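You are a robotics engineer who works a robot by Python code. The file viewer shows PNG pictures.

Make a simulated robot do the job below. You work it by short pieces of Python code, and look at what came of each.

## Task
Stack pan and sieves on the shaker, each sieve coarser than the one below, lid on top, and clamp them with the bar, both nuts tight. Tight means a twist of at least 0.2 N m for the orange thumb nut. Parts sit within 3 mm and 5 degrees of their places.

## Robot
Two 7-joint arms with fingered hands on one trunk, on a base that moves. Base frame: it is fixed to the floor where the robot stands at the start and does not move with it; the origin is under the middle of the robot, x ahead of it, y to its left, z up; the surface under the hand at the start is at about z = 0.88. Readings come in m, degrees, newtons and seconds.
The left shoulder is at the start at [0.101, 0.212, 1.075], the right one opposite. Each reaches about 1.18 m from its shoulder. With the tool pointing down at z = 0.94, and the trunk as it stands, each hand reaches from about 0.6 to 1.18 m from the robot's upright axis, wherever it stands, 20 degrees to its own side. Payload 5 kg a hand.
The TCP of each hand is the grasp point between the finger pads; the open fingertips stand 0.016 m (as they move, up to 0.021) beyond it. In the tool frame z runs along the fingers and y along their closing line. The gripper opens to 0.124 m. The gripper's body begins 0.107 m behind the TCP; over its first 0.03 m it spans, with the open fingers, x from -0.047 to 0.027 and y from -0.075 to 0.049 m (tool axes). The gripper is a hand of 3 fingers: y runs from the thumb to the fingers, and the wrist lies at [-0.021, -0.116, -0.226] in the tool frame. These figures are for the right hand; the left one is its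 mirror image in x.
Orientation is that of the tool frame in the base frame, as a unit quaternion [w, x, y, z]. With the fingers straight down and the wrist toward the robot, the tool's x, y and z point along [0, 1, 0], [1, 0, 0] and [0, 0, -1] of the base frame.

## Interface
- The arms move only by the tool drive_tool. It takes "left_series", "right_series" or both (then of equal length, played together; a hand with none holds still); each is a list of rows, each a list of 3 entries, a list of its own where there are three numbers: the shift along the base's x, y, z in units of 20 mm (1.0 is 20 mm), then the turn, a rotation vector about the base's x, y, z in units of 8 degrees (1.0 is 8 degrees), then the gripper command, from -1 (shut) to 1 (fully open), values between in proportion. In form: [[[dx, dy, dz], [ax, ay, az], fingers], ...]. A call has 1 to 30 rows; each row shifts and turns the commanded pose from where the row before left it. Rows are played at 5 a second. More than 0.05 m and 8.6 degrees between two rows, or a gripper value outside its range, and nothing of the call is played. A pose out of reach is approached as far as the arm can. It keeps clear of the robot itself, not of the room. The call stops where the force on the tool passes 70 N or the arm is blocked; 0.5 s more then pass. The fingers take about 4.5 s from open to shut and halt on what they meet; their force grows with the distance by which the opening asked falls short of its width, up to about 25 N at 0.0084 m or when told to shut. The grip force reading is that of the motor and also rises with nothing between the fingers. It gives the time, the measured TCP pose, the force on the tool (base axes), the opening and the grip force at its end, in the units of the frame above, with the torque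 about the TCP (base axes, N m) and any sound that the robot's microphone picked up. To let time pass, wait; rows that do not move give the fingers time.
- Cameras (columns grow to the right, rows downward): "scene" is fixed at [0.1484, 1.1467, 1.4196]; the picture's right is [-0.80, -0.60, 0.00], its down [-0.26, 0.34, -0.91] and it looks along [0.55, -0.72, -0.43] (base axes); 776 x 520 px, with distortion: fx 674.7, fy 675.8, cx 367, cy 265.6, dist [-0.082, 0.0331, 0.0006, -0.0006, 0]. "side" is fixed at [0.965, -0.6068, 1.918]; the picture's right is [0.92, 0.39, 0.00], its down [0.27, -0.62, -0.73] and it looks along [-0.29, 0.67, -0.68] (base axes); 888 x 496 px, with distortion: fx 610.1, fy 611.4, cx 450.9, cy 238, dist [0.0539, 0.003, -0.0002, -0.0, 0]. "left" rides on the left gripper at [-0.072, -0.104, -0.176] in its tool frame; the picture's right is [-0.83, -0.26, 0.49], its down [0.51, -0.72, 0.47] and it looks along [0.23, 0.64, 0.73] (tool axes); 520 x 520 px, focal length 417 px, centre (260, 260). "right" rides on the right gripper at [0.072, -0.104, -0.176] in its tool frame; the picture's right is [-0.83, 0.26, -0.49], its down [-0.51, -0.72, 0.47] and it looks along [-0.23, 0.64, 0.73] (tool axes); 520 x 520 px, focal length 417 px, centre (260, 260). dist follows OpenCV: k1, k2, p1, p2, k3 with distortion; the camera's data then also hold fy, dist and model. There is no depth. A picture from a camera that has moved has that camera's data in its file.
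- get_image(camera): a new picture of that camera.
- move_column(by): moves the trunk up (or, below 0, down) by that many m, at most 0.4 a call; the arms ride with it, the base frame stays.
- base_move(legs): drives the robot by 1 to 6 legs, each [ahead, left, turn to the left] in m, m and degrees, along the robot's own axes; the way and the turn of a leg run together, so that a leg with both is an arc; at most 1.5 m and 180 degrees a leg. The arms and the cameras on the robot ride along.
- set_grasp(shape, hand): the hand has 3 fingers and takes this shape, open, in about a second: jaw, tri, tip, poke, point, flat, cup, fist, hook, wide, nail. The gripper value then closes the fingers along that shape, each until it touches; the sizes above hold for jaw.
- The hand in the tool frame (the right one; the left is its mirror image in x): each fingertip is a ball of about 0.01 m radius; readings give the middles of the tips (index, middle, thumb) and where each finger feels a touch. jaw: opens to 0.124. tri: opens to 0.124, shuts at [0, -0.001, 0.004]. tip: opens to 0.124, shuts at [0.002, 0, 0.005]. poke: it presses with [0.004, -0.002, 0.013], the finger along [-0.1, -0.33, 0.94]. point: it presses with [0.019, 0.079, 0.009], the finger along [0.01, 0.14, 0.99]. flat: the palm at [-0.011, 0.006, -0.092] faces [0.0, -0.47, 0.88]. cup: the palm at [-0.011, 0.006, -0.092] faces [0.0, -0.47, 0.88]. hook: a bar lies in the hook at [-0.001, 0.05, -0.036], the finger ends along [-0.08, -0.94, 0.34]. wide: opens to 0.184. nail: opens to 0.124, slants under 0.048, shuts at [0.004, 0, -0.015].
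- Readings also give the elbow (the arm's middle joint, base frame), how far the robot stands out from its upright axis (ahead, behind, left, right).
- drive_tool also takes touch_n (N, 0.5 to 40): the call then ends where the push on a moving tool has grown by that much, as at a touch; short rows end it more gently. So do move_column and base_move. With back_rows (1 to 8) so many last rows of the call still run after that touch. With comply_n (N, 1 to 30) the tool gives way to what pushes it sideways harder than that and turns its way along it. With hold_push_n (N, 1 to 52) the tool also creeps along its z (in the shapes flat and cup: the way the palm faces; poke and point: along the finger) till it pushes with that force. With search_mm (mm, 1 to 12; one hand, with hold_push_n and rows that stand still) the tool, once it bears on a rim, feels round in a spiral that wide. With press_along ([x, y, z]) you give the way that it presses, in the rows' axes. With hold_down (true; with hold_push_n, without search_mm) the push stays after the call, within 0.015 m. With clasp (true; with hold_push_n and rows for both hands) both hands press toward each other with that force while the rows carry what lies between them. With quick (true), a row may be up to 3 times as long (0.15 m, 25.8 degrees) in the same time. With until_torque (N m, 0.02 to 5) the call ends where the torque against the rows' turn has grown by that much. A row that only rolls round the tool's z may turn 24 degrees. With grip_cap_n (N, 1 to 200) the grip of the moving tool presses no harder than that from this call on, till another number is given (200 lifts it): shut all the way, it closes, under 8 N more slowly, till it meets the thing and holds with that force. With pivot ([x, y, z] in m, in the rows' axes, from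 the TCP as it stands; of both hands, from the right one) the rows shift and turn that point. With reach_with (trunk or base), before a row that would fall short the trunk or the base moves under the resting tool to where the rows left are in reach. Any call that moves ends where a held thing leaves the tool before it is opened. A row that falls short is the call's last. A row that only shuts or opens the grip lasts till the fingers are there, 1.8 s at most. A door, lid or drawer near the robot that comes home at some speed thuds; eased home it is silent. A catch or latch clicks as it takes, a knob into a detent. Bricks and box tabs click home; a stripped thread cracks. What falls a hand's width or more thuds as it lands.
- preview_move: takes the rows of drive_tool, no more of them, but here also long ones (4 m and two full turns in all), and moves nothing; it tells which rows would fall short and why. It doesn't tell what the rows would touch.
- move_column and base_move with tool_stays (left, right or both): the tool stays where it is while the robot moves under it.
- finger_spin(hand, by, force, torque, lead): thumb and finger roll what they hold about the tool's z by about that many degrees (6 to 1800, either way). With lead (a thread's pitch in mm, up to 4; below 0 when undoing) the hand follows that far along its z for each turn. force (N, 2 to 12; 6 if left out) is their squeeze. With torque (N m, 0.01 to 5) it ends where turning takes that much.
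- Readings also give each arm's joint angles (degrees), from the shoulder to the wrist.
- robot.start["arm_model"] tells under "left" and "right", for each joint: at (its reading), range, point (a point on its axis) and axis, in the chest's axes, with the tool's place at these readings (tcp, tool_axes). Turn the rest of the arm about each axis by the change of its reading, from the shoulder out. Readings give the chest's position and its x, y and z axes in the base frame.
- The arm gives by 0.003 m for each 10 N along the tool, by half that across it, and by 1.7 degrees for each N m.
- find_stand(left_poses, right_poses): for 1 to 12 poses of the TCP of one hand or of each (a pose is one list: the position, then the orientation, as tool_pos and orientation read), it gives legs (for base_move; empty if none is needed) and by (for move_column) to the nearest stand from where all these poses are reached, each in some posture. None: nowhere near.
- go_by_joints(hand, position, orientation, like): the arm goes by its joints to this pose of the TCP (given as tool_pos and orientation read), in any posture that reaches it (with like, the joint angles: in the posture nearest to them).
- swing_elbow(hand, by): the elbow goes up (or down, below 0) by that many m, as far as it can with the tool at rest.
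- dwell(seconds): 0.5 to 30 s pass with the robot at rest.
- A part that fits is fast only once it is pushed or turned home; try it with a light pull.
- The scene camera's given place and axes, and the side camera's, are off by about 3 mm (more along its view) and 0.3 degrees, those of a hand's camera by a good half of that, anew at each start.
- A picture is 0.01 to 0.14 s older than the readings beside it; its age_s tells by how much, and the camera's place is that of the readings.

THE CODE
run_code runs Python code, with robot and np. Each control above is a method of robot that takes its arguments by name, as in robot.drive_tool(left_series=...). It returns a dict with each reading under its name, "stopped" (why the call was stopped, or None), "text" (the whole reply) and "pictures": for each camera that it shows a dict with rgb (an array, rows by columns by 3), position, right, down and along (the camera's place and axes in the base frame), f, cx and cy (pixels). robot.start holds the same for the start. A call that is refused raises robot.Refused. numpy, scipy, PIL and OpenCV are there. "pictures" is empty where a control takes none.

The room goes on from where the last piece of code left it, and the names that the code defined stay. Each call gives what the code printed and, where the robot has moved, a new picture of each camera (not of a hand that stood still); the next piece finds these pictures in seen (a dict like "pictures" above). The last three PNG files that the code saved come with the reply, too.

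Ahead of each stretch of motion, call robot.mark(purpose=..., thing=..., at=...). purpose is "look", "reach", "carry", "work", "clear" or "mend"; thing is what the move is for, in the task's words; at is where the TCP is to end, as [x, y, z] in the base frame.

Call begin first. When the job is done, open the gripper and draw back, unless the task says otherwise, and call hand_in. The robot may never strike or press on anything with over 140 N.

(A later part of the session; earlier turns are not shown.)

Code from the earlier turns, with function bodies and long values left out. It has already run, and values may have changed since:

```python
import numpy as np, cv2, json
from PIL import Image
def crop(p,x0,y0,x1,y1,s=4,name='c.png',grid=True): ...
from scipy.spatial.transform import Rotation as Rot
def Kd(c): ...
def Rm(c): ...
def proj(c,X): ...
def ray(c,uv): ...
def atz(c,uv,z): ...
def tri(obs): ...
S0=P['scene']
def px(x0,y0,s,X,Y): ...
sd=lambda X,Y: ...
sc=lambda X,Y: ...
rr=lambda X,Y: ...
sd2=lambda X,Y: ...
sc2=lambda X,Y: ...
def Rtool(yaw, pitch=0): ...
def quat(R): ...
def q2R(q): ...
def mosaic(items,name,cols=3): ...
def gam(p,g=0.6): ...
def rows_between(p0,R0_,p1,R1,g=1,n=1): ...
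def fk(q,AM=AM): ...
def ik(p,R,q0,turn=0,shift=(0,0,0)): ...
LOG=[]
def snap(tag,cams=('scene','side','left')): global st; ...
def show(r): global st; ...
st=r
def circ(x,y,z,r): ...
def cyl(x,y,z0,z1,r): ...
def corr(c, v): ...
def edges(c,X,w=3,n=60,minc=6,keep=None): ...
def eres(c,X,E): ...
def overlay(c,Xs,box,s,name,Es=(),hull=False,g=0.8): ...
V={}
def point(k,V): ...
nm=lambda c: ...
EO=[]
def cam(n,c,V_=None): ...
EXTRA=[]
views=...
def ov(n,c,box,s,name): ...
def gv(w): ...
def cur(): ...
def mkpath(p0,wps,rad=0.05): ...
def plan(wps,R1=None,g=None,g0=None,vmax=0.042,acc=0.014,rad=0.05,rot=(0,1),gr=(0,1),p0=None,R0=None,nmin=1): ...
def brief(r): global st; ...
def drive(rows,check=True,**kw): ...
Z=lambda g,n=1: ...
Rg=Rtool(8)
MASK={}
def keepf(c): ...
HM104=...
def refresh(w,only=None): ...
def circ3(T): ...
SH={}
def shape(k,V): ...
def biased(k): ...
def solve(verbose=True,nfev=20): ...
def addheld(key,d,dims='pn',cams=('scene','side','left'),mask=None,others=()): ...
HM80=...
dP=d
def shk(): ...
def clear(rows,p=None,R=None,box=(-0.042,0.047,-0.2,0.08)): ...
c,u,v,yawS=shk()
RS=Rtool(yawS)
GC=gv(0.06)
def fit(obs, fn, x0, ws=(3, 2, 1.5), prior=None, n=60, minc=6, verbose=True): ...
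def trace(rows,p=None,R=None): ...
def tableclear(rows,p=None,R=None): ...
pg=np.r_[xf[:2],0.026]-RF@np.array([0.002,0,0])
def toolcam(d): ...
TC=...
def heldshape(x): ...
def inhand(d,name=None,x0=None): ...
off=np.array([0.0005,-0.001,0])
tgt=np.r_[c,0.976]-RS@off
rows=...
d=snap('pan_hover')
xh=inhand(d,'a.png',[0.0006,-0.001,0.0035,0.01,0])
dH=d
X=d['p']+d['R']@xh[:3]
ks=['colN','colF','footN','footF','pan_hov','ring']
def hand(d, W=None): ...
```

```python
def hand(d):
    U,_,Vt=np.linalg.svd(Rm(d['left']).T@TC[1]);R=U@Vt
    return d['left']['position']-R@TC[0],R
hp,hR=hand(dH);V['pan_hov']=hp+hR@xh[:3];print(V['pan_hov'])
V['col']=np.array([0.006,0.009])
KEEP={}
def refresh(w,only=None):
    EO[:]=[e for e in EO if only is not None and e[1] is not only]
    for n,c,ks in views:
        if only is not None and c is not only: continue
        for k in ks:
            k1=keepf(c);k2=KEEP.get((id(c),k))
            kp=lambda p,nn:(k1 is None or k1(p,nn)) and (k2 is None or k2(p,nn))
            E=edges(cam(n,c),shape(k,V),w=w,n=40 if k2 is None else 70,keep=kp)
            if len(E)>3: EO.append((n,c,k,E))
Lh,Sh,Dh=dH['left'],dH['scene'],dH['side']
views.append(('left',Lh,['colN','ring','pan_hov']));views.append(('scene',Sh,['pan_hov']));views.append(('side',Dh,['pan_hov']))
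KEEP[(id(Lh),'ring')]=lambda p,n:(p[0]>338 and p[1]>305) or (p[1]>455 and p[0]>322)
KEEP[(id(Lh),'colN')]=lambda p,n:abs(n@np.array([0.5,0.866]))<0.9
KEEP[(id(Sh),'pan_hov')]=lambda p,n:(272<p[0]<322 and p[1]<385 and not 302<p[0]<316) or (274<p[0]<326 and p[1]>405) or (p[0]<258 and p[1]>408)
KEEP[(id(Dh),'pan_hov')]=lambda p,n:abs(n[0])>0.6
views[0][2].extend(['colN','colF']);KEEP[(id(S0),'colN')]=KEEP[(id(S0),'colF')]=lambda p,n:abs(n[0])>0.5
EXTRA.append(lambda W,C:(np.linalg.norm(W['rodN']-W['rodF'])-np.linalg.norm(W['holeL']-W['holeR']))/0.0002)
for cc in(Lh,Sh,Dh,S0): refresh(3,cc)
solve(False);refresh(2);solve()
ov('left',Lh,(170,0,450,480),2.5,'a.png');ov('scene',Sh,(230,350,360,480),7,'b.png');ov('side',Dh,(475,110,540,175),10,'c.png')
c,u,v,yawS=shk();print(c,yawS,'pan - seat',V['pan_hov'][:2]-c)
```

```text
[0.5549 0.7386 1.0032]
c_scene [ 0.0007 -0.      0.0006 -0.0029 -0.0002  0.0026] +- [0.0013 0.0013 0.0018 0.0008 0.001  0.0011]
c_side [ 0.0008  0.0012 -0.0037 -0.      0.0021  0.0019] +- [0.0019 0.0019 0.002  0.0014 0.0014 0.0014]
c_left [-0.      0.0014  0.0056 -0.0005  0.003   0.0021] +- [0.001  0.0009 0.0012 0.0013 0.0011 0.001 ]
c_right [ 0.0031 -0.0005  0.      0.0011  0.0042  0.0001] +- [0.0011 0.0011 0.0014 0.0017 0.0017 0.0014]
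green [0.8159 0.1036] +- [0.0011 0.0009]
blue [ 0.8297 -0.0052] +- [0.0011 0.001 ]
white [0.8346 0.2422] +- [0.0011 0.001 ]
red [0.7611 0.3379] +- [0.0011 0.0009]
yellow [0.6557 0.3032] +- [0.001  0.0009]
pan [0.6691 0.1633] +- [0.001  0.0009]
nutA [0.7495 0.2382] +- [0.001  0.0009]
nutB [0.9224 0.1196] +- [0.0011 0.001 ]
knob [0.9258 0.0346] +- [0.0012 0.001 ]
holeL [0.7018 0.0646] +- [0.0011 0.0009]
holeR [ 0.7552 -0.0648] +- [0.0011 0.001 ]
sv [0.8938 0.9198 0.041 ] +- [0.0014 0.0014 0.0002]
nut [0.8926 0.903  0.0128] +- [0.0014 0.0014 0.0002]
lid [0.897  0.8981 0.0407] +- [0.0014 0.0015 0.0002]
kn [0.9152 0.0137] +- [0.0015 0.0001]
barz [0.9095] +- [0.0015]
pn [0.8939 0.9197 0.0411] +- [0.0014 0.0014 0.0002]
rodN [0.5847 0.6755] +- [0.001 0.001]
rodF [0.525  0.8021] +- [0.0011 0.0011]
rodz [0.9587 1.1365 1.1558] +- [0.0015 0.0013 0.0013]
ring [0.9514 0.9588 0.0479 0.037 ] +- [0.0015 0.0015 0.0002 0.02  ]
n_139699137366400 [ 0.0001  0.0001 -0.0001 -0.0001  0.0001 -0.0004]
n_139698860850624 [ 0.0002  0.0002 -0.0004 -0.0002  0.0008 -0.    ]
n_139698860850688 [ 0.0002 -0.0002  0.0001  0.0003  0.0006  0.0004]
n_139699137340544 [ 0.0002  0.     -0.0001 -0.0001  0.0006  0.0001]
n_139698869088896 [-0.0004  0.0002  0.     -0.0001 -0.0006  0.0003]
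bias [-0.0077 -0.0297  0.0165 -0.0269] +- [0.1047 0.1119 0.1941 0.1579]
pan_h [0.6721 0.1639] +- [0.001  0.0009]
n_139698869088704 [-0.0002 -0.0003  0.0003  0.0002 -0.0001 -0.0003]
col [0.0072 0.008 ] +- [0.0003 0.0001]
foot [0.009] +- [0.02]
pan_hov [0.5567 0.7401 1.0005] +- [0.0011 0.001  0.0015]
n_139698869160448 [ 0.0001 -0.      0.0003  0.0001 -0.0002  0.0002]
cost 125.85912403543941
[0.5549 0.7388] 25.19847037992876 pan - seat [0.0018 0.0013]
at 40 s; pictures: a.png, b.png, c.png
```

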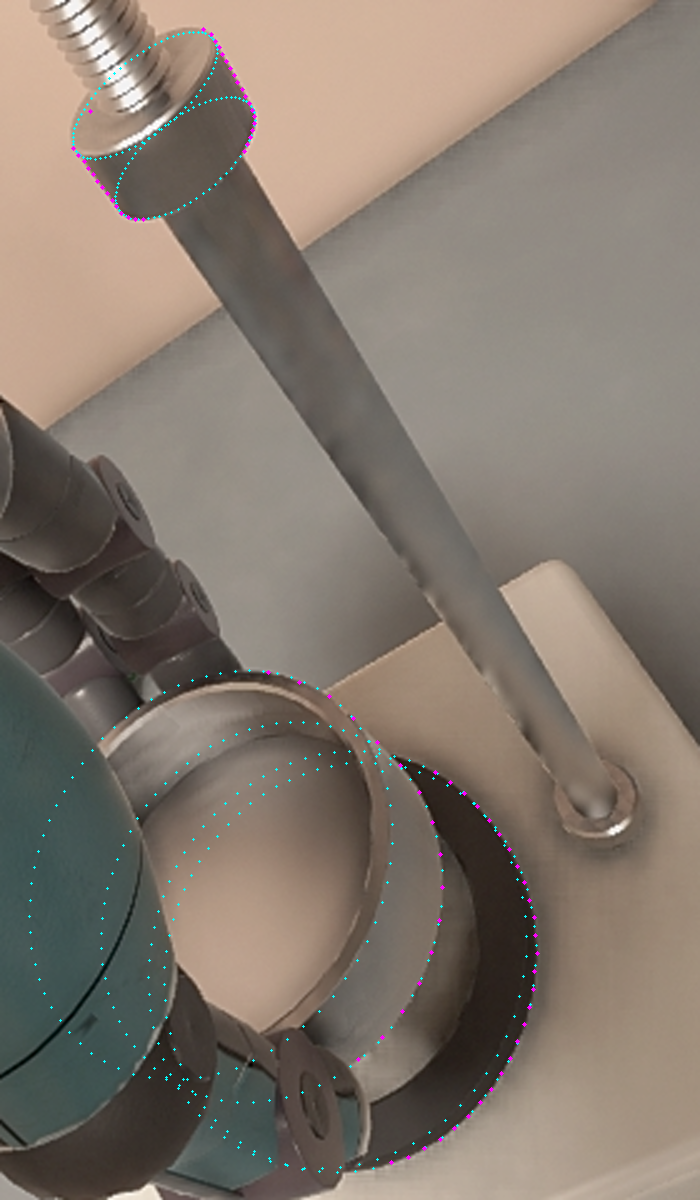

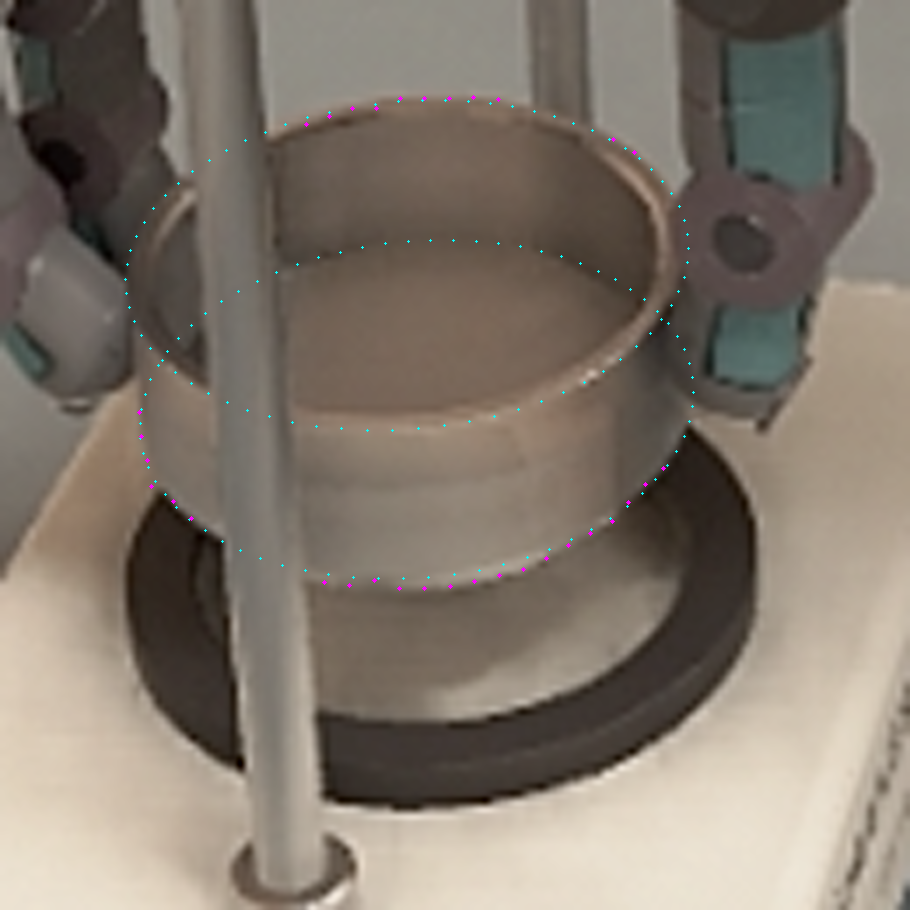

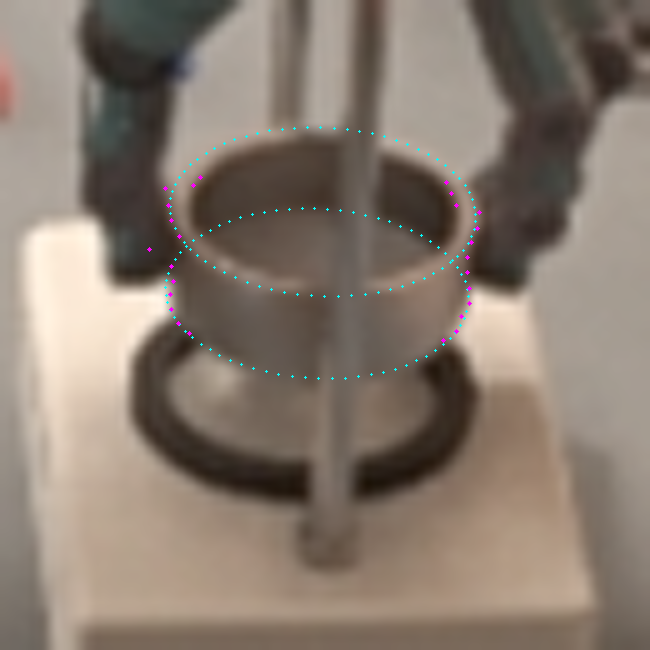

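```python
def part(x,rs=0.035):
    Rr=Rot.from_rotvec([x[3],x[4],0]).as_matrix();o=np.array(x[:3])
    return [np.vstack([cyl(0,0,-0.013,0.013,0.041),circ(0,0,-0.021,rs)])@Rr.T+o,circ(0,0,0.0127,0.0408)@Rr.T+o]
MASK[id(Lh)]=[HM80]
kS=lambda p,n:(273<p[0]<326) or (p[0]<258)
obs=[(cam('left',Lh),keepf(Lh)),(cam('scene',Sh),kS)]
x,Es=fit(obs,lambda x:part(x,x[5]),[0.5565,0.7395,1.001,0,0,0.035],ws=(2,1.5,1.5),prior=[.005,.005,.005,.03,.03,.002],n=100,minc=3)
print(x[:2]-c)
overlay(obs[0][0],part(x,x[5]),(200,250,400,480),4,'a.png',Es[0]);overlay(obs[1][0],part(x,x[5]),(230,350,360,480),7,'b.png',Es[1])
xr,Er=fit([(cam('scene',S0),lambda p,n:p[1]>432 and not 260<p[0]<277)],lambda x:[circ(c[0],c[1],V['ring'][1],x[0])],[0.037])
```

```text
fit [ 0.5567  0.74    1.0008 -0.0145  0.0123  0.0342] +- [0.0001 0.0001 0.0002 0.0041 0.0056 0.0004] n [[39, 36], [70, 77]] med [[0.21, 0.18], [0.18, 0.61]]
[0.0018 0.0012]
fit [0.0376] +- [0.0003] n [[22]] med [[0.14]]
at 40 s; pictures: a.png, b.png
```

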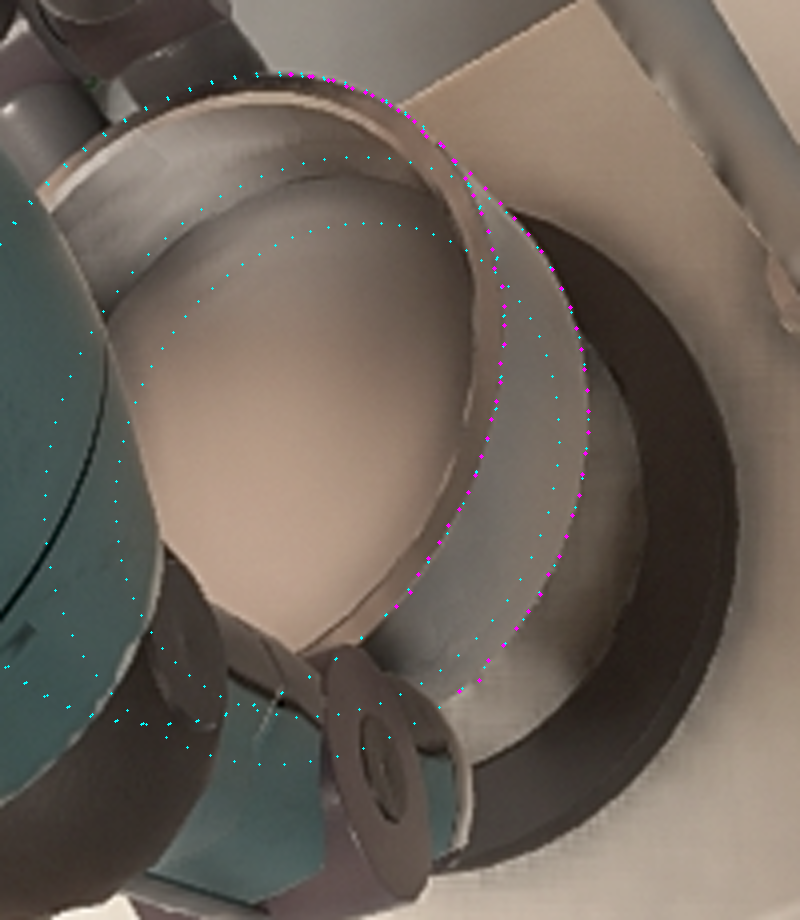

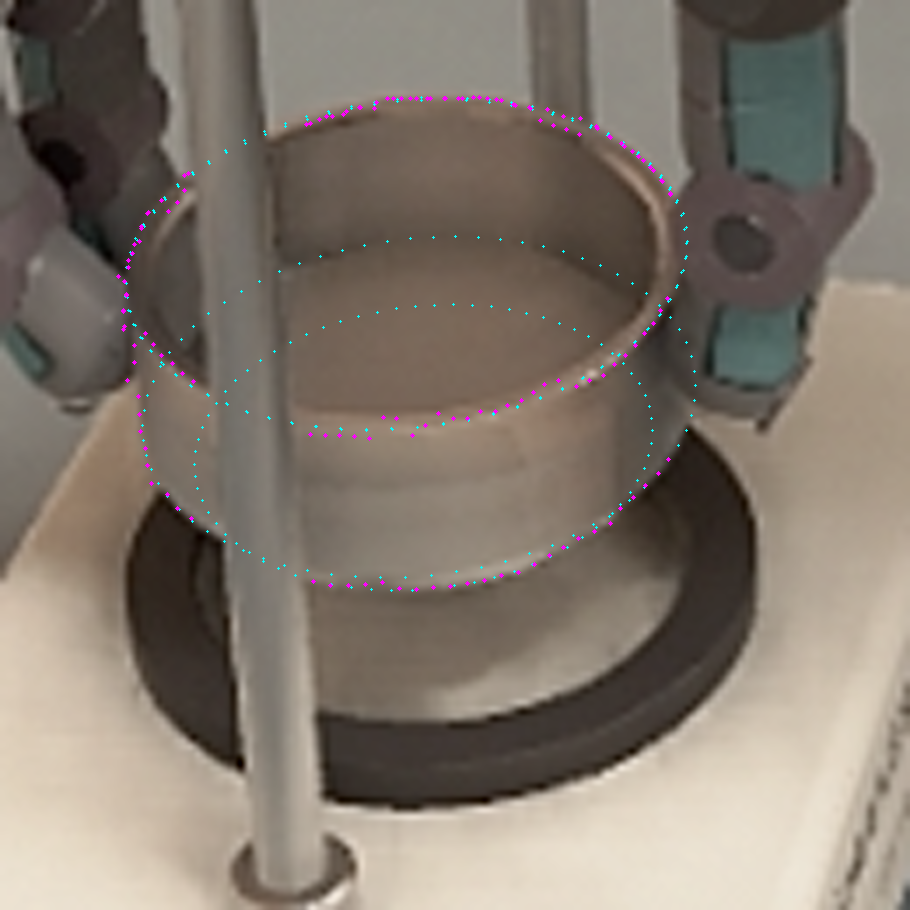

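```python
def lower(dxy,dz,g,extra=0.003,touch=3,R1=None):
    # shift sideways in the first rows, slow at the end
    slow=0.004;n=max(2,int(np.ceil((dz-slow)/0.005)));m=min(n,2)
    rv=np.zeros(3) if R1 is None else np.degrees(Rot.from_matrix(R1).as_rotvec())/8
    rows=[[[dxy[0]/m/0.02*(i<m),dxy[1]/m/0.02*(i<m),-(dz-slow)/n/0.02],(rv/m*(i<m)).tolist(),g] for i in range(n)]
    k=int(np.ceil((slow+extra)/0.002))
    rows+=[[[0,0,-(slow+extra)/k/0.02],[0,0,0],g]]*k
    rows=[[[float(a) for a in r[0]],r[1],r[2]] for r in rows]
    z0=st['left_tool_pos'][2];r=drive(rows,check=False,touch_n=touch);print('  sank',z0-r['left_tool_pos'][2],'expected',dz);return r
lower(c-x[:2],x[2]-0.013-0.959,GC);d=snap('pan_down')
MASK[id(d['left'])]=[HM80]
obs=[(cam('left',d['left']),keepf(d['left'])),(cam('scene',d['scene']),kS)]
x,Es=fit(obs,lambda x:part(x,0.02),[*c,0.972,0,0],ws=(3,2,1.5),prior=[.005,.005,.005,.03,.03],n=100,minc=3);print(x[:2]-c)
overlay(obs[0][0],part(x,0.02),(200,250,400,480),4,'a.png',Es[0]);overlay(obs[1][0],part(x,0.02),(230,350,360,480),7,'b.png',Es[1]);
```

```text
t 42.1 p [0.5547, 0.7377, 0.9809] yaw 25.2 z [ 0.003  0.005 -1.   ] F [-0.5, 0.0, -0.2] T [-0.03, -0.02, 0.02] w 0.0734 f 15.1 stopped stopped in row 8 (left hand): the force on the tool changed by as much as was asked; the commanded pose now lies on the row's line, as far along as the tool got
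  tips [[-0.0078, 0.0463, 0.0047], [0.0159, 0.0451, 0.0047], [-0.0002, -0.049, 0.0046]] q [-43.0, 58.7, 102.6, 96.8, 77.0, -75.9, 15.1] el [0.042, 0.6024, 1.0438]
  > left_touch: [[-0.0084, 0.039, 0.0047], [0.0127, 0.0379, 0.0046], [-0.0004, -0.0405, 0.0041]]
  > left joints allow a turn about the tool's z of: [100.0, -80.0]
  > stopped in row 8 (left hand): the force on the tool changed by as much as was asked; the commanded pose now lies on the row's line, as far along as the tool got
  sank 0.026200000000000112 expected 0.028833988006503386
fit [ 0.5546  0.7394  0.976  -0.0024 -0.0033] +- [0.0001 0.0001 0.0002 0.0053 0.006 ] n [[35, 22], [66, 70]] med [[0.45, 0.45], [0.16, 0.41]]
[-0.0002  0.0006]
at 42 s; pictures: scene, left, side, a.png, b.png
```

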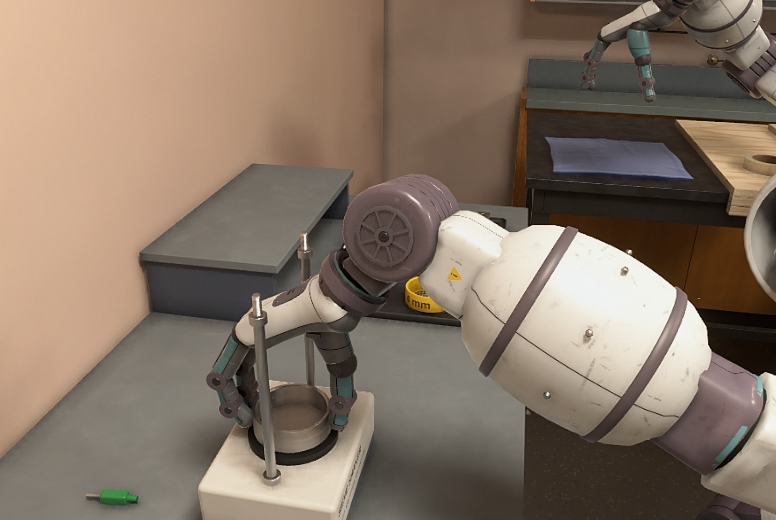

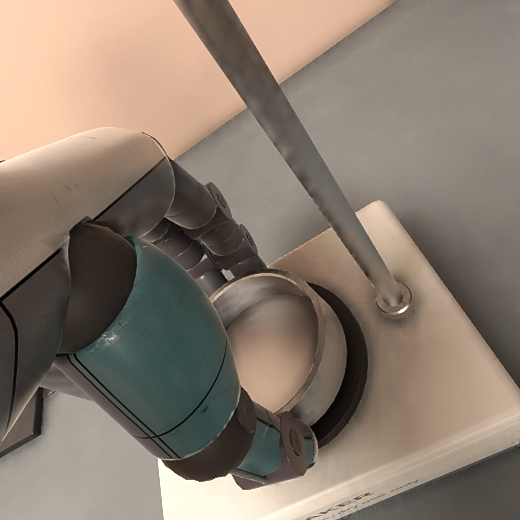

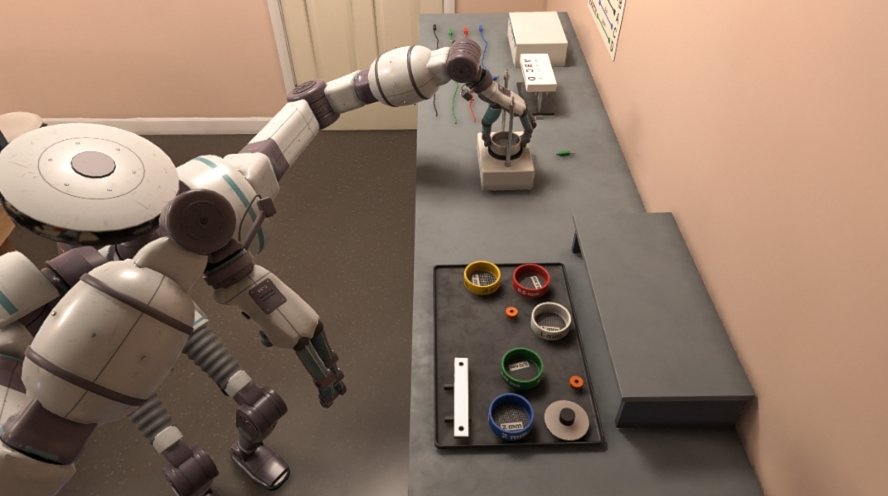

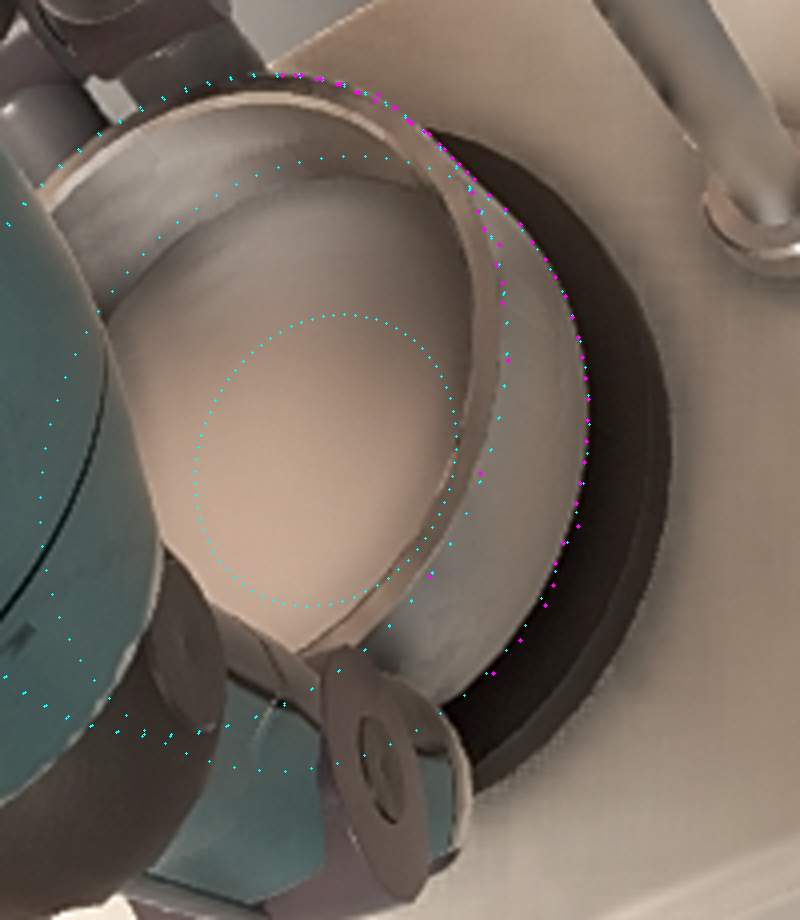

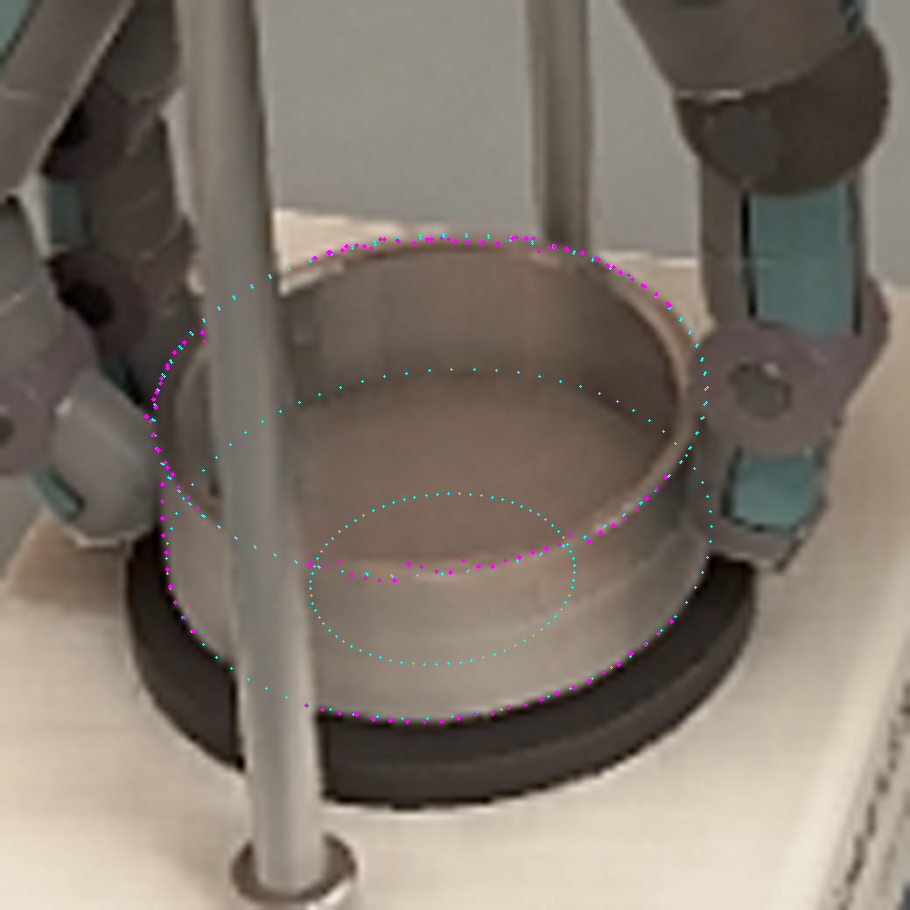

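```python
GO=gv(0.104)
def tie(key,d,tipsxy,sig=(0.0015,0.0005)):
    hp,hR=hand(d)
    def f(W,C):
        X=W[key] if len(W[key])==3 else np.r_[W[key],hp[2]-0.005]
        return ((hR.T@(X-hp))[:2]-tipsxy)/np.array(sig)
    EXTRA.append(f)
tie('pan_h',dP,np.array([0.0035,0.0004]));tie('pan_hov',dH,np.array([0.0013,-0.0008]),(0.0008,0.0004))
SH['pan_hov']=lambda W:part([*W['pan_hov'],0,0],0.0342)[0]
solve(False);c,u,v,yawS=shk();print(V['c_left'],c,V['ring'],V['sv'])
def goto_next(prev,name,key,yaw,gopen=GO,gnext=GO,zg=None,hov=0.045,offx=0.0015):
    global Rg,pg
    p,R=cur();top=np.r_[p[:2],max(1.205,p[2]+0.05)]
    robot.mark(purpose='clear',thing=prev,at=top.tolist())
    drive(Z(gopen),check=False)
    Rg=Rtool(yaw);pg=np.r_[V[key],V['sv'][1]-0.0065 if zg is None else zg]-Rg@np.array([offx,0,0])
    dirv=pg-top;dirv[2]=0;dirv/=np.linalg.norm(dirv)
    rows=plan([top,top+0.17*dirv,pg+[0,0,hov+0.07],pg+[0,0,hov]],Rg,g=gnext,g0=gopen,rad=[0.035,0.08,0.06],rot=(0.35,0.9),gr=(0.35,0.9),vmax=0.044)
    print(len(rows),clear(rows));assert clear(rows)>0.008
    robot.mark(purpose='reach',thing=name,at=pg.tolist())
    drive(rows);return snap(key+'_above')
def clear(rows,p=None,R=None,box=(-0.042,0.047,-0.2,0.08),below=0.027):
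    if p is None: p,R=cur()
    m=9
    for s,a,g in rows:
        for _ in range(5):
            p=p+np.array(s)*0.02/5;R=Rot.from_rotvec(np.radians(np.array(a)*8/5)).as_matrix()@R
            for k in('rodN','rodF'):
                t=R.T@(np.r_[V[k],p[2]]-p)
                dd=np.hypot(max(box[0]-t[0],t[0]-box[1],0),max(box[2]-t[1],t[1]-box[3],0))-0.008
                if p[2]+0.14<1.16: dd=min(dd,np.hypot(t[0]+0.072,t[1]+0.104)-0.035)
                m=min(m,max(dd,p[2]-below-1.157))
    return m
d=goto_next('pan','0.25 mm sieve','green',0)
def seat(d,zc,name='b.png'):
    obs=[(cam('scene',d['scene']),lambda p,n:not (255+(p[1]-330)*0.06<p[0]<268+(p[1]-330)*0.06)),(cam('side',d['side']),lambda p,n:abs(n[0])>0.45)]
    x,Es=fit(obs,lambda x:part(x,0.02),[*c,zc,0,0],ws=(3,2,1.5),prior=[.005,.005,.005,.03,.03],n=100,minc=3);print('  off seat',x[:2]-c,'z',x[2],'tilt',np.degrees(x[3:]))
    q=proj(obs[0][0],x[:3])[0];a=overlay(obs[0][0],[part(x)[0][:144]],(q[0]-65,q[1]-55,q[0]+65,q[1]+75),5,None,Es[0])
    q=proj(obs[1][0],x[:3])[0];b=overlay(obs[1][0],[part(x)[0][:144]],(q[0]-25,q[1]-20,q[0]+25,q[1]+30),13,None,Es[1])
    Image.fromarray(np.hstack([a,b])).save(name);return x
xs=seat(d,0.973)
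```

```text
[ 0.0001  0.0024  0.0039 -0.0008  0.0037  0.0018] [0.5529 0.7381] [0.952  0.9593 0.0479 0.037 ] [0.8945 0.9204 0.041 ]
t 43.5 p [0.5547, 0.7377, 0.9811] yaw 25.2 z [ 0.003  0.005 -1.   ] F [-0.3, 0.0, 0.1] T [0.03, 0.02, 0.04] w 0.1052 f 0.1 stopped None
  tips [[-0.0091, 0.0622, 0.0052], [0.0163, 0.0624, 0.0049], [0.0, -0.0634, 0.0049]] q [-43.1, 58.7, 102.6, 96.8, 77.0, -75.9, 15.1] el [0.042, 0.6024, 1.0438]
  > left_mean force: [-0.14, 0.11, -0.13]
  > left joints allow a turn about the tool's z of: [100.0, -80.0]
26 0.007873119177401598
Traceback (most recent call last):
  File "code30", line 35, in <module>
    d=goto_next('pan','0.25 mm sieve','green',0)
  File "code30", line 20, in goto_next
    print(len(rows),clear(rows));assert clear(rows)>0.008
                                        ^^^^^^^^^^^^^^^^^
AssertionError
at 44 s; pictures: scene, left, side
```

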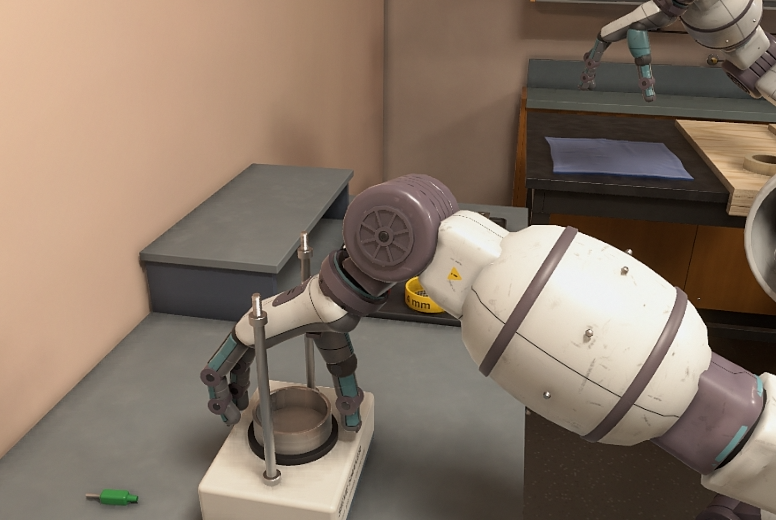

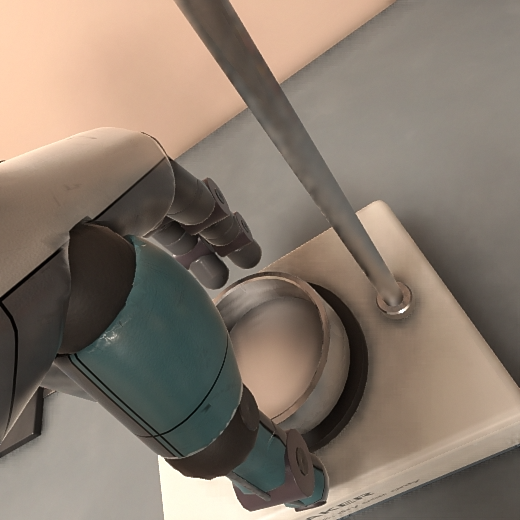

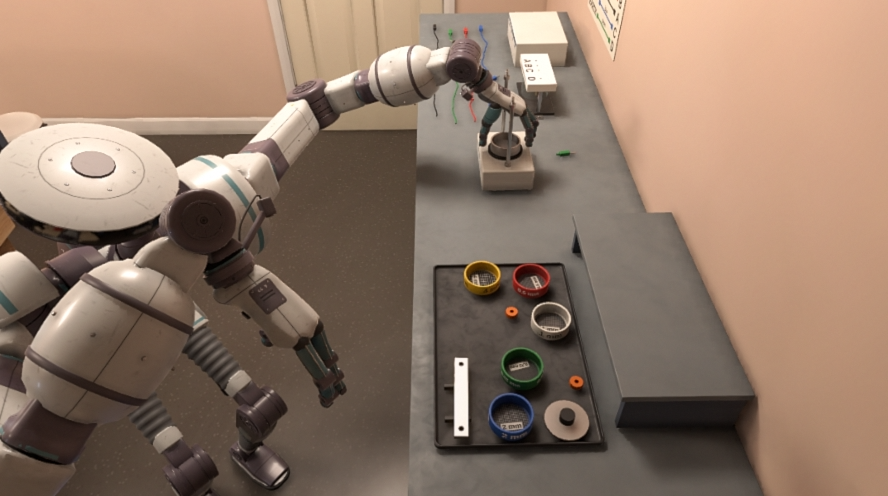

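```python
def goto_next(prev,name,key,yaw,gopen=GO,gnext=GO,zg=None,hov=0.045,offx=0.0015,opened=False):
    global Rg,pg
    p,R=cur();top=np.r_[p[:2],max(1.215,p[2]+0.05)]
    Rg=Rtool(yaw);pg=np.r_[V[key],V['sv'][1]-0.0065 if zg is None else zg]-Rg@np.array([offx,0,0])
    dirv=pg-top;dirv[2]=0;dirv/=np.linalg.norm(dirv)
    rows=plan([top,top+0.2*dirv,pg+[0,0,hov+0.07],pg+[0,0,hov]],Rg,g=gnext,g0=gopen,rad=[0.04,0.08,0.06],rot=(0.4,0.9),gr=(0.35,0.9),vmax=0.044)
    print(len(rows),clear(rows));assert clear(rows)>0.008
    t=robot.preview_move(left_series=rows)['text'];assert 'would fall short' not in t,t
    if not opened:
        robot.mark(purpose='clear',thing=prev,at=top.tolist())
        drive(Z(gopen),check=False);snap(prev+'_released')
    robot.mark(purpose='reach',thing=name,at=pg.tolist())
    drive(rows,check=False);return snap(key+'_above')
def seat(d,zc,name='b.png'):
    obs=[(cam('scene',d['scene']),lambda p,n:not (252+(p[1]-330)*0.08<p[0]<268+(p[1]-330)*0.08)),(cam('side',d['side']),lambda p,n:abs(n[0])>0.45)]
    x,Es=fit(obs,lambda x:part(x,0.02),[*c,zc,0,0],ws=(3,2,1.5),prior=[.005,.005,.005,.03,.03],n=100,minc=3);print('  off seat',x[:2]-c,'z',x[2],'tilt',np.degrees(x[3:]))
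    q=proj(obs[0][0],x[:3])[0].round();a=overlay(obs[0][0],[part(x)[0][:144]],(q[0]-65,q[1]-55,q[0]+65,q[1]+75),5,None,Es[0])
    q=proj(obs[1][0],x[:3])[0].round();b=overlay(obs[1][0],[part(x)[0][:144]],(q[0]-25,q[1]-20,q[0]+25,q[1]+30),13,None,Es[1])
    Image.fromarray(np.hstack([a,b])).save(name);return x
dRel=snap('pan_released')
d=goto_next('pan','0.25 mm sieve','green',0,opened=True)
xs=seat(d,0.973)
def locate(d,key,name='a.png'):
    MASK[id(d['left'])]=[HM104];cL=cam('left',d['left'])
    x,Es=fit([(cL,keepf(d['left']))],lambda x:part([x[0],x[1],x[2],0,0],0.02)[:1],[*V[key],V['sv'][1]-0.013],ws=(5,3,2),prior=[.005,.005,.0005],n=90)
    overlay(cL,[part([*x,0,0])[0][:144]],(220,280,400,470),4,name,Es[0]);print('  vs model',x[:2]-V[key]);return x
xg=locate(d,'green')
```

```text
26 0.009816406491709714
t 49.4 p [0.8136, 0.1031, 0.9586] yaw 0.3 z [-0.004 -0.004 -1.   ] F [0.2, 0.0, -0.3] T [0.02, 0.01, 0.03] w 0.1051 f 0.1 stopped None
  tips [[-0.0091, 0.0622, 0.0052], [0.0163, 0.0624, 0.0049], [0.0, -0.0634, 0.0049]] q [-46.0, 112.4, 95.0, 111.3, 65.1, -81.2, 60.6] el [0.4557, 0.4862, 1.1046]
  > left joints allow a turn about the tool's z of: [210.0, -130.0]
fit [ 0.5538  0.7371  0.9719 -0.0058  0.0172] +- [0.0004 0.0004 0.0004 0.0061 0.0066] n [[85, 79], [34, 22]] med [[0.21, 0.36], [0.42, 0.6]]
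  off seat [ 0.0009 -0.001 ] z 0.9718922871339435 tilt [-0.3309  0.9855]
fit [0.814  0.1046 0.9079] +- [0.0002 0.0001 0.0004] n [[55]] med [[0.21]]
  vs model [0.0002 0.0013]
at 49 s; pictures: scene, left, side, b.png, a.png
```

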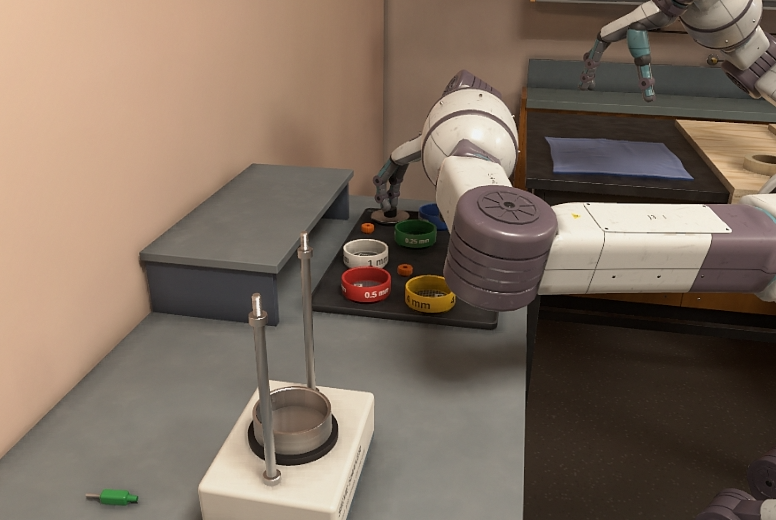

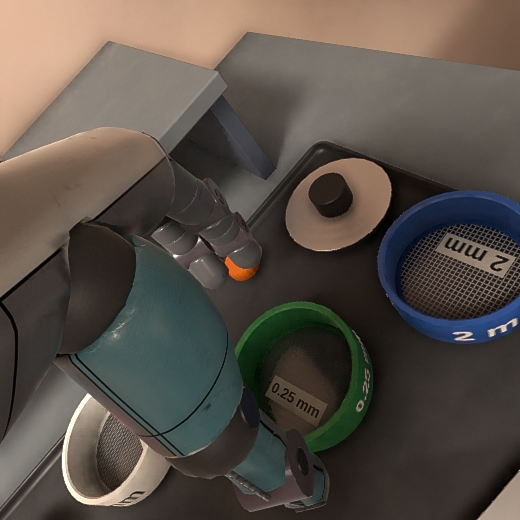

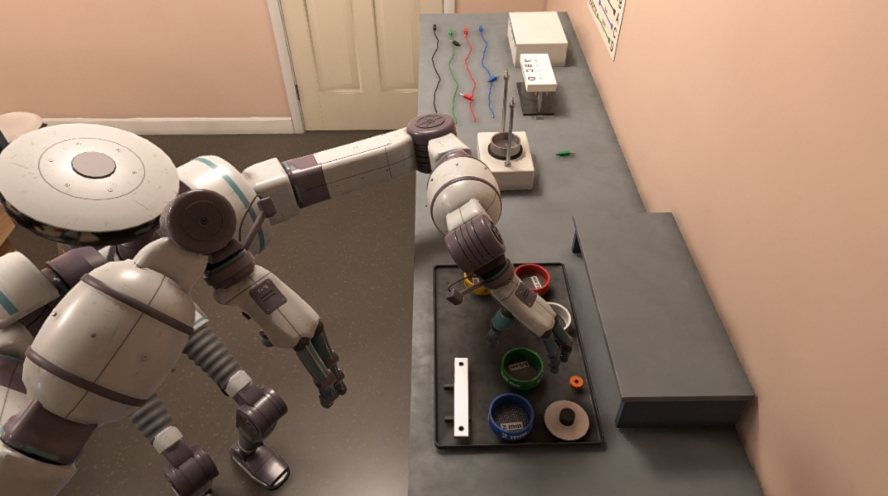

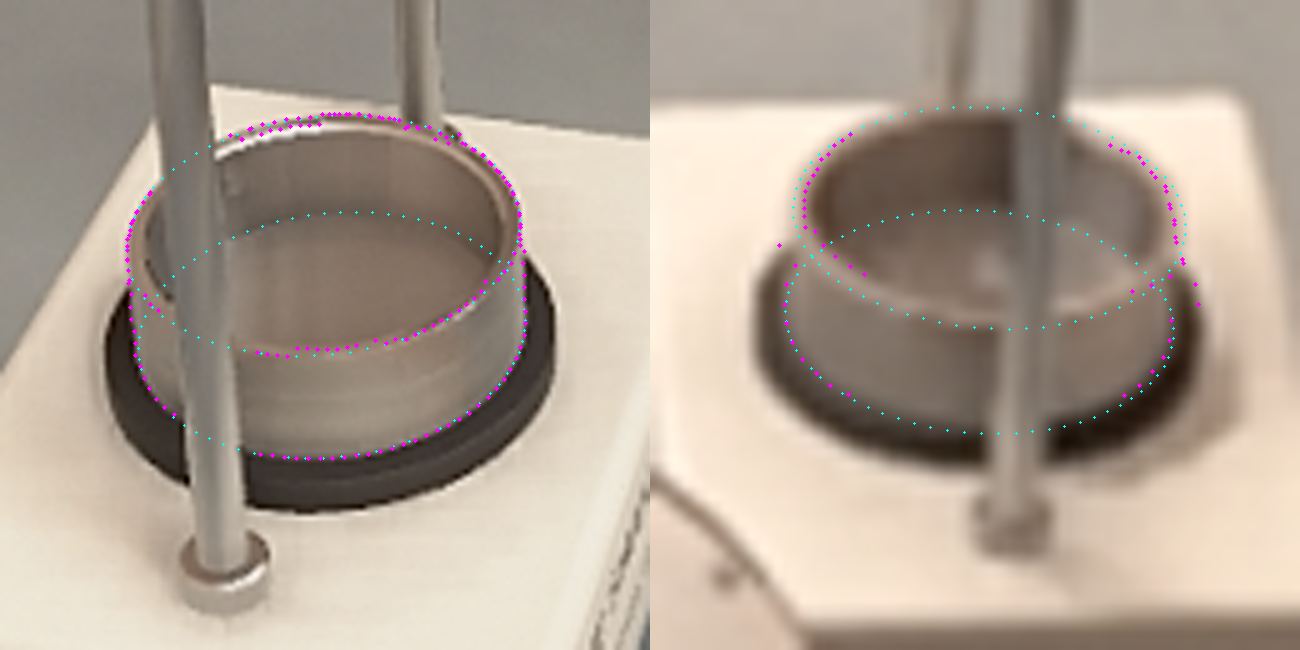

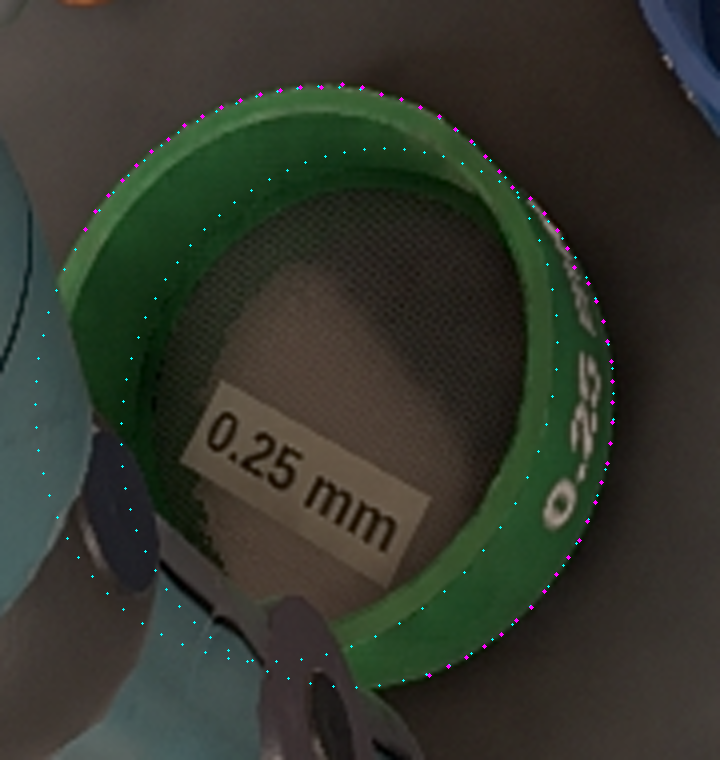

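```python
def grip(d,xg,key,off=(0.0015,-0.0005,0.0055)):
    hp,hR=hand(d);p,R=cur()
    tg=p+(np.array(xg)-Rg@np.array(off)-hp)
    drive(plan([tg],Rg,g=GO,acc=0.008)+Z(GO)+Z(GC,2),grip_cap_n=15);d=snap(key+'_grip')
    return d,inhand(d,'a.png',[off[0],circ3(d['tips'])[0][1],off[2],0,0])
def inhand(d,name=None,x0=None):
    c=toolcam(d);MASK[id(d['left'])]=[HM80]
    cxy,_=circ3(d['tips'])
    x,Es=fit([(c,keepf(d['left']))],lambda x:heldshape(x)[:1],x0,ws=(5,3,2,1.5),prior=[.003,.0005,.002,.03,.03],n=100,minc=3)
    print('   tips centre',cxy,'tilt deg',np.degrees(x[3:]))
    if name: overlay(c,heldshape(x),(200,250,380,450),4,name,Es[0])
    return x
d,xh=grip(d,xg,'green')
```

```text
t 52.3 p [0.8141, 0.1007, 0.9122] yaw -0.3 z [-0.003  0.008 -1.   ] F [-0.2, -0.6, -0.3] T [-0.01, 0.02, -0.02] w 0.0736 f 15.0 stopped None
  tips [[-0.0081, 0.0461, 0.0053], [0.016, 0.0455, 0.0056], [-0.0009, -0.0478, 0.0039]] q [-48.6, 112.0, 90.8, 112.4, 61.3, -76.7, 62.9] el [0.4531, 0.4874, 1.1024]
  > left_mean force: [-0.03, -0.02, -0.23]
  > left_touch: [[-0.006, 0.0395, 0.0045], [0.0153, 0.0386, 0.0049], [0.0002, -0.0394, 0.0036]]
  > left joints allow a turn about the tool's z of: [210.0, -120.0]
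fit [ 0.0026 -0.0003  0.0049 -0.0069 -0.0013] +- [0.0002 0.0004 0.0008 0.0252 0.013 ] n [[38]] med [[0.11]]
   tips centre [ 0.0028 -0.0003] tilt deg [-0.394 -0.074]
at 52 s; pictures: scene, left, side, a.png
```

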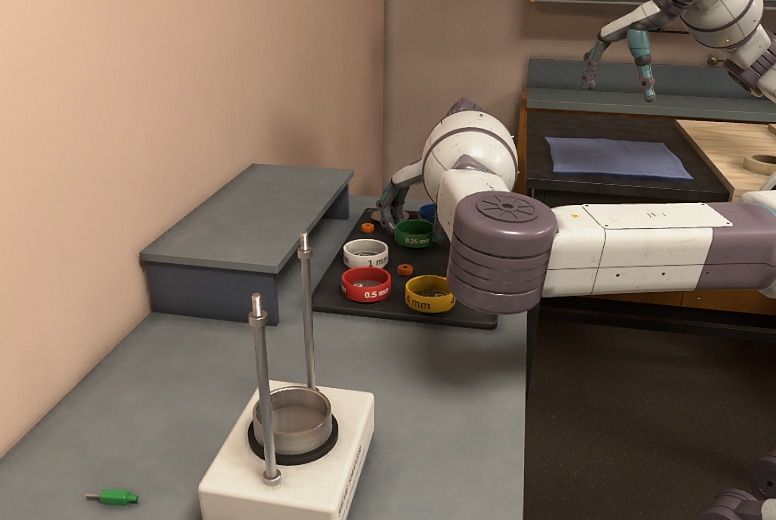

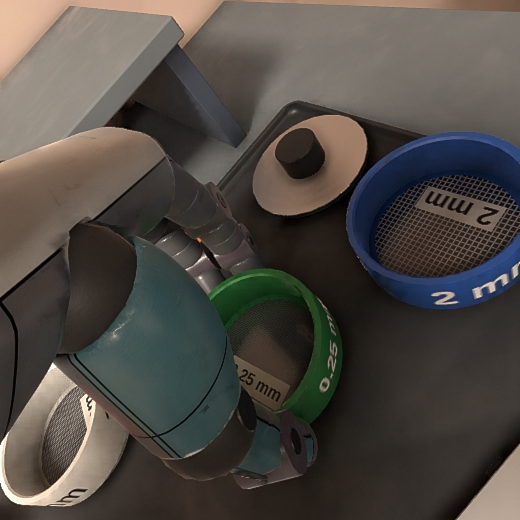

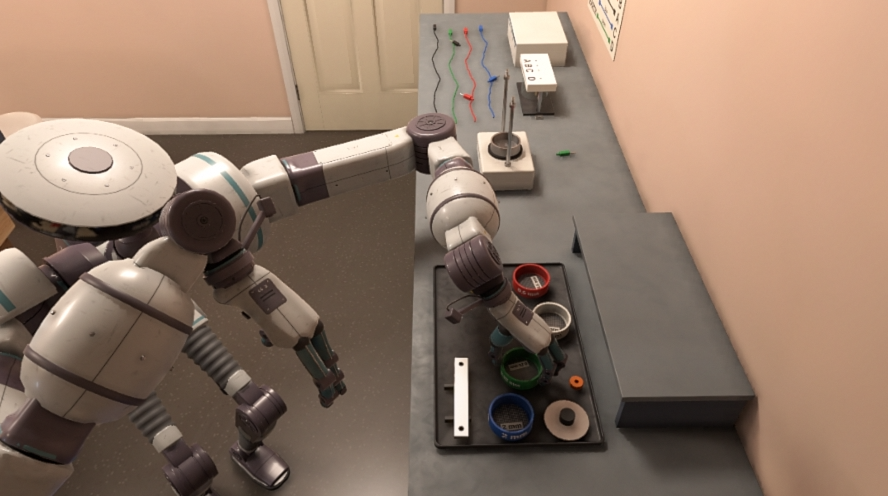

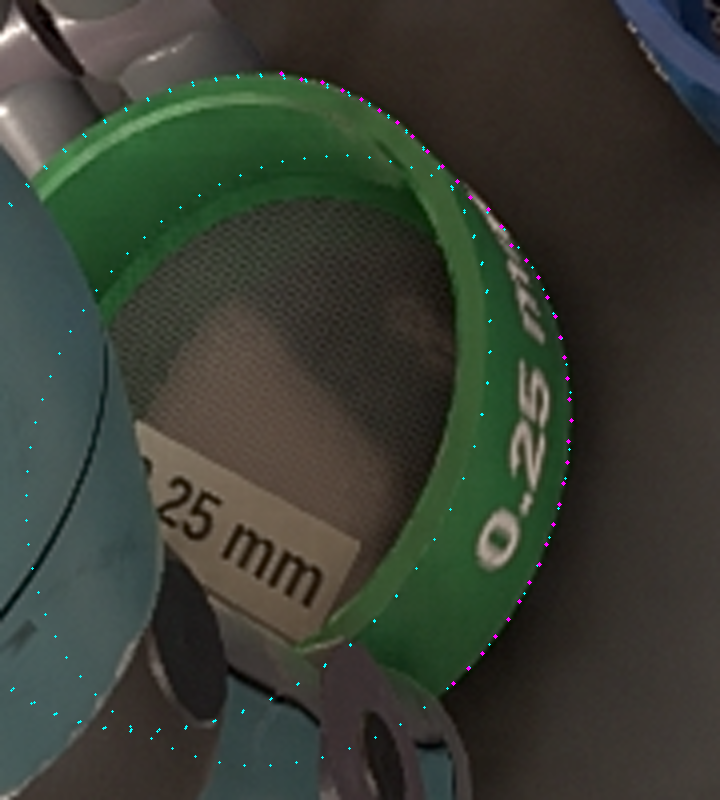

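```python
def carry(name,xh,zc,hov=0.026,g=None,vmax=0.036):
    p,R=cur();RS=Rtool(yawS);g=GC if g is None else g
    tgt=np.r_[c,zc]-RS@xh[:3]+[0.0008,0,0.001];top=np.r_[tgt[:2],1.215]
    dirv=p-top;dirv[2]=0;dirv/=np.linalg.norm(dirv)
    while True:
        rows=plan([p+[0,0,0.13],top+0.2*dirv,top,tgt+[0,0,hov]],RS,g=g,rad=[0.07,0.08,0.04],rot=(0.1,0.6),vmax=vmax,acc=0.010)
        if len(rows)<=30: break
        vmax+=0.001
    print(len(rows),vmax,clear(rows));assert clear(rows)>0.008
    robot.mark(purpose='carry',thing=name,at=tgt.tolist())
    r=drive(rows);return snap(name+'_hover')
def hoverfit(d,xh,rs=0.0342):
    hp,hR=hand(d);MASK[id(d['left'])]=[HM80];x0=hp+hR@xh[:3]
    cs=cam('scene',d['scene']);q=proj(cs,x0)[0].round()
    kS=lambda p,n:not (250+(p[1]-330)*0.08<p[0]<269+(p[1]-330)*0.08) and abs(n[0])<0.93
    obs=[(cam('left',d['left']),keepf(d['left'])),(cs,kS),(cam('side',d['side']),lambda p,n:abs(n[0])>0.4)]
    x,Es=fit(obs,lambda x:part(x,rs)[:1],[*x0,0,0],ws=(4,2,1.5),prior=[.003,.003,.003,.03,.03],n=100,minc=5)
    print('  by hand',x0,'off seat',x[:2]-c,'tilt',np.degrees(x[3:]))
    a=overlay(obs[0][0],part(x)[:1],(200,250,400,480),3,None,Es[0]);b=overlay(cs,part(x)[:1],(q[0]-60,q[1]-50,q[0]+60,q[1]+88),5,None,Es[1])
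    Image.fromarray(np.hstack([a,b])).save('a.png');return x
d=carry('0.25 mm sieve',xh,0.998);x=hoverfit(d,xh)
```

```text
30 0.038 0.011912536884532532
t 58.8 p [0.5558, 0.7364, 1.0286] yaw 25.4 z [ 0.002 -0.001 -1.   ] F [-0.2, 0.7, -0.9] T [0.01, 0.02, 0.01] w 0.0732 f 14.6 stopped None
  tips [[-0.0084, 0.0451, 0.0049], [0.016, 0.0455, 0.0056], [0.0014, -0.0483, 0.0039]] q [-19.0, 64.0, 98.4, 94.7, 67.2, -93.4, 10.7] el [0.1119, 0.5995, 0.9788]
  > left_touch: [[-0.0064, 0.0384, 0.0046], [0.0155, 0.0393, 0.0052], [0.0009, -0.0406, 0.0034]]
  > left joints allow a turn about the tool's z of: [90.0, -80.0]
fit [ 0.5518  0.7389  1.0247  0.0037 -0.0075] +- [0.0002 0.0001 0.0003 0.0107 0.0118] n [[36], [52], [39]] med [[0.23], [0.49], [0.55]]
  by hand [0.5525 0.7385 1.0236] off seat [-0.0011  0.0008] tilt [ 0.2125 -0.4275]
at 59 s; pictures: scene, left, side, a.png
```

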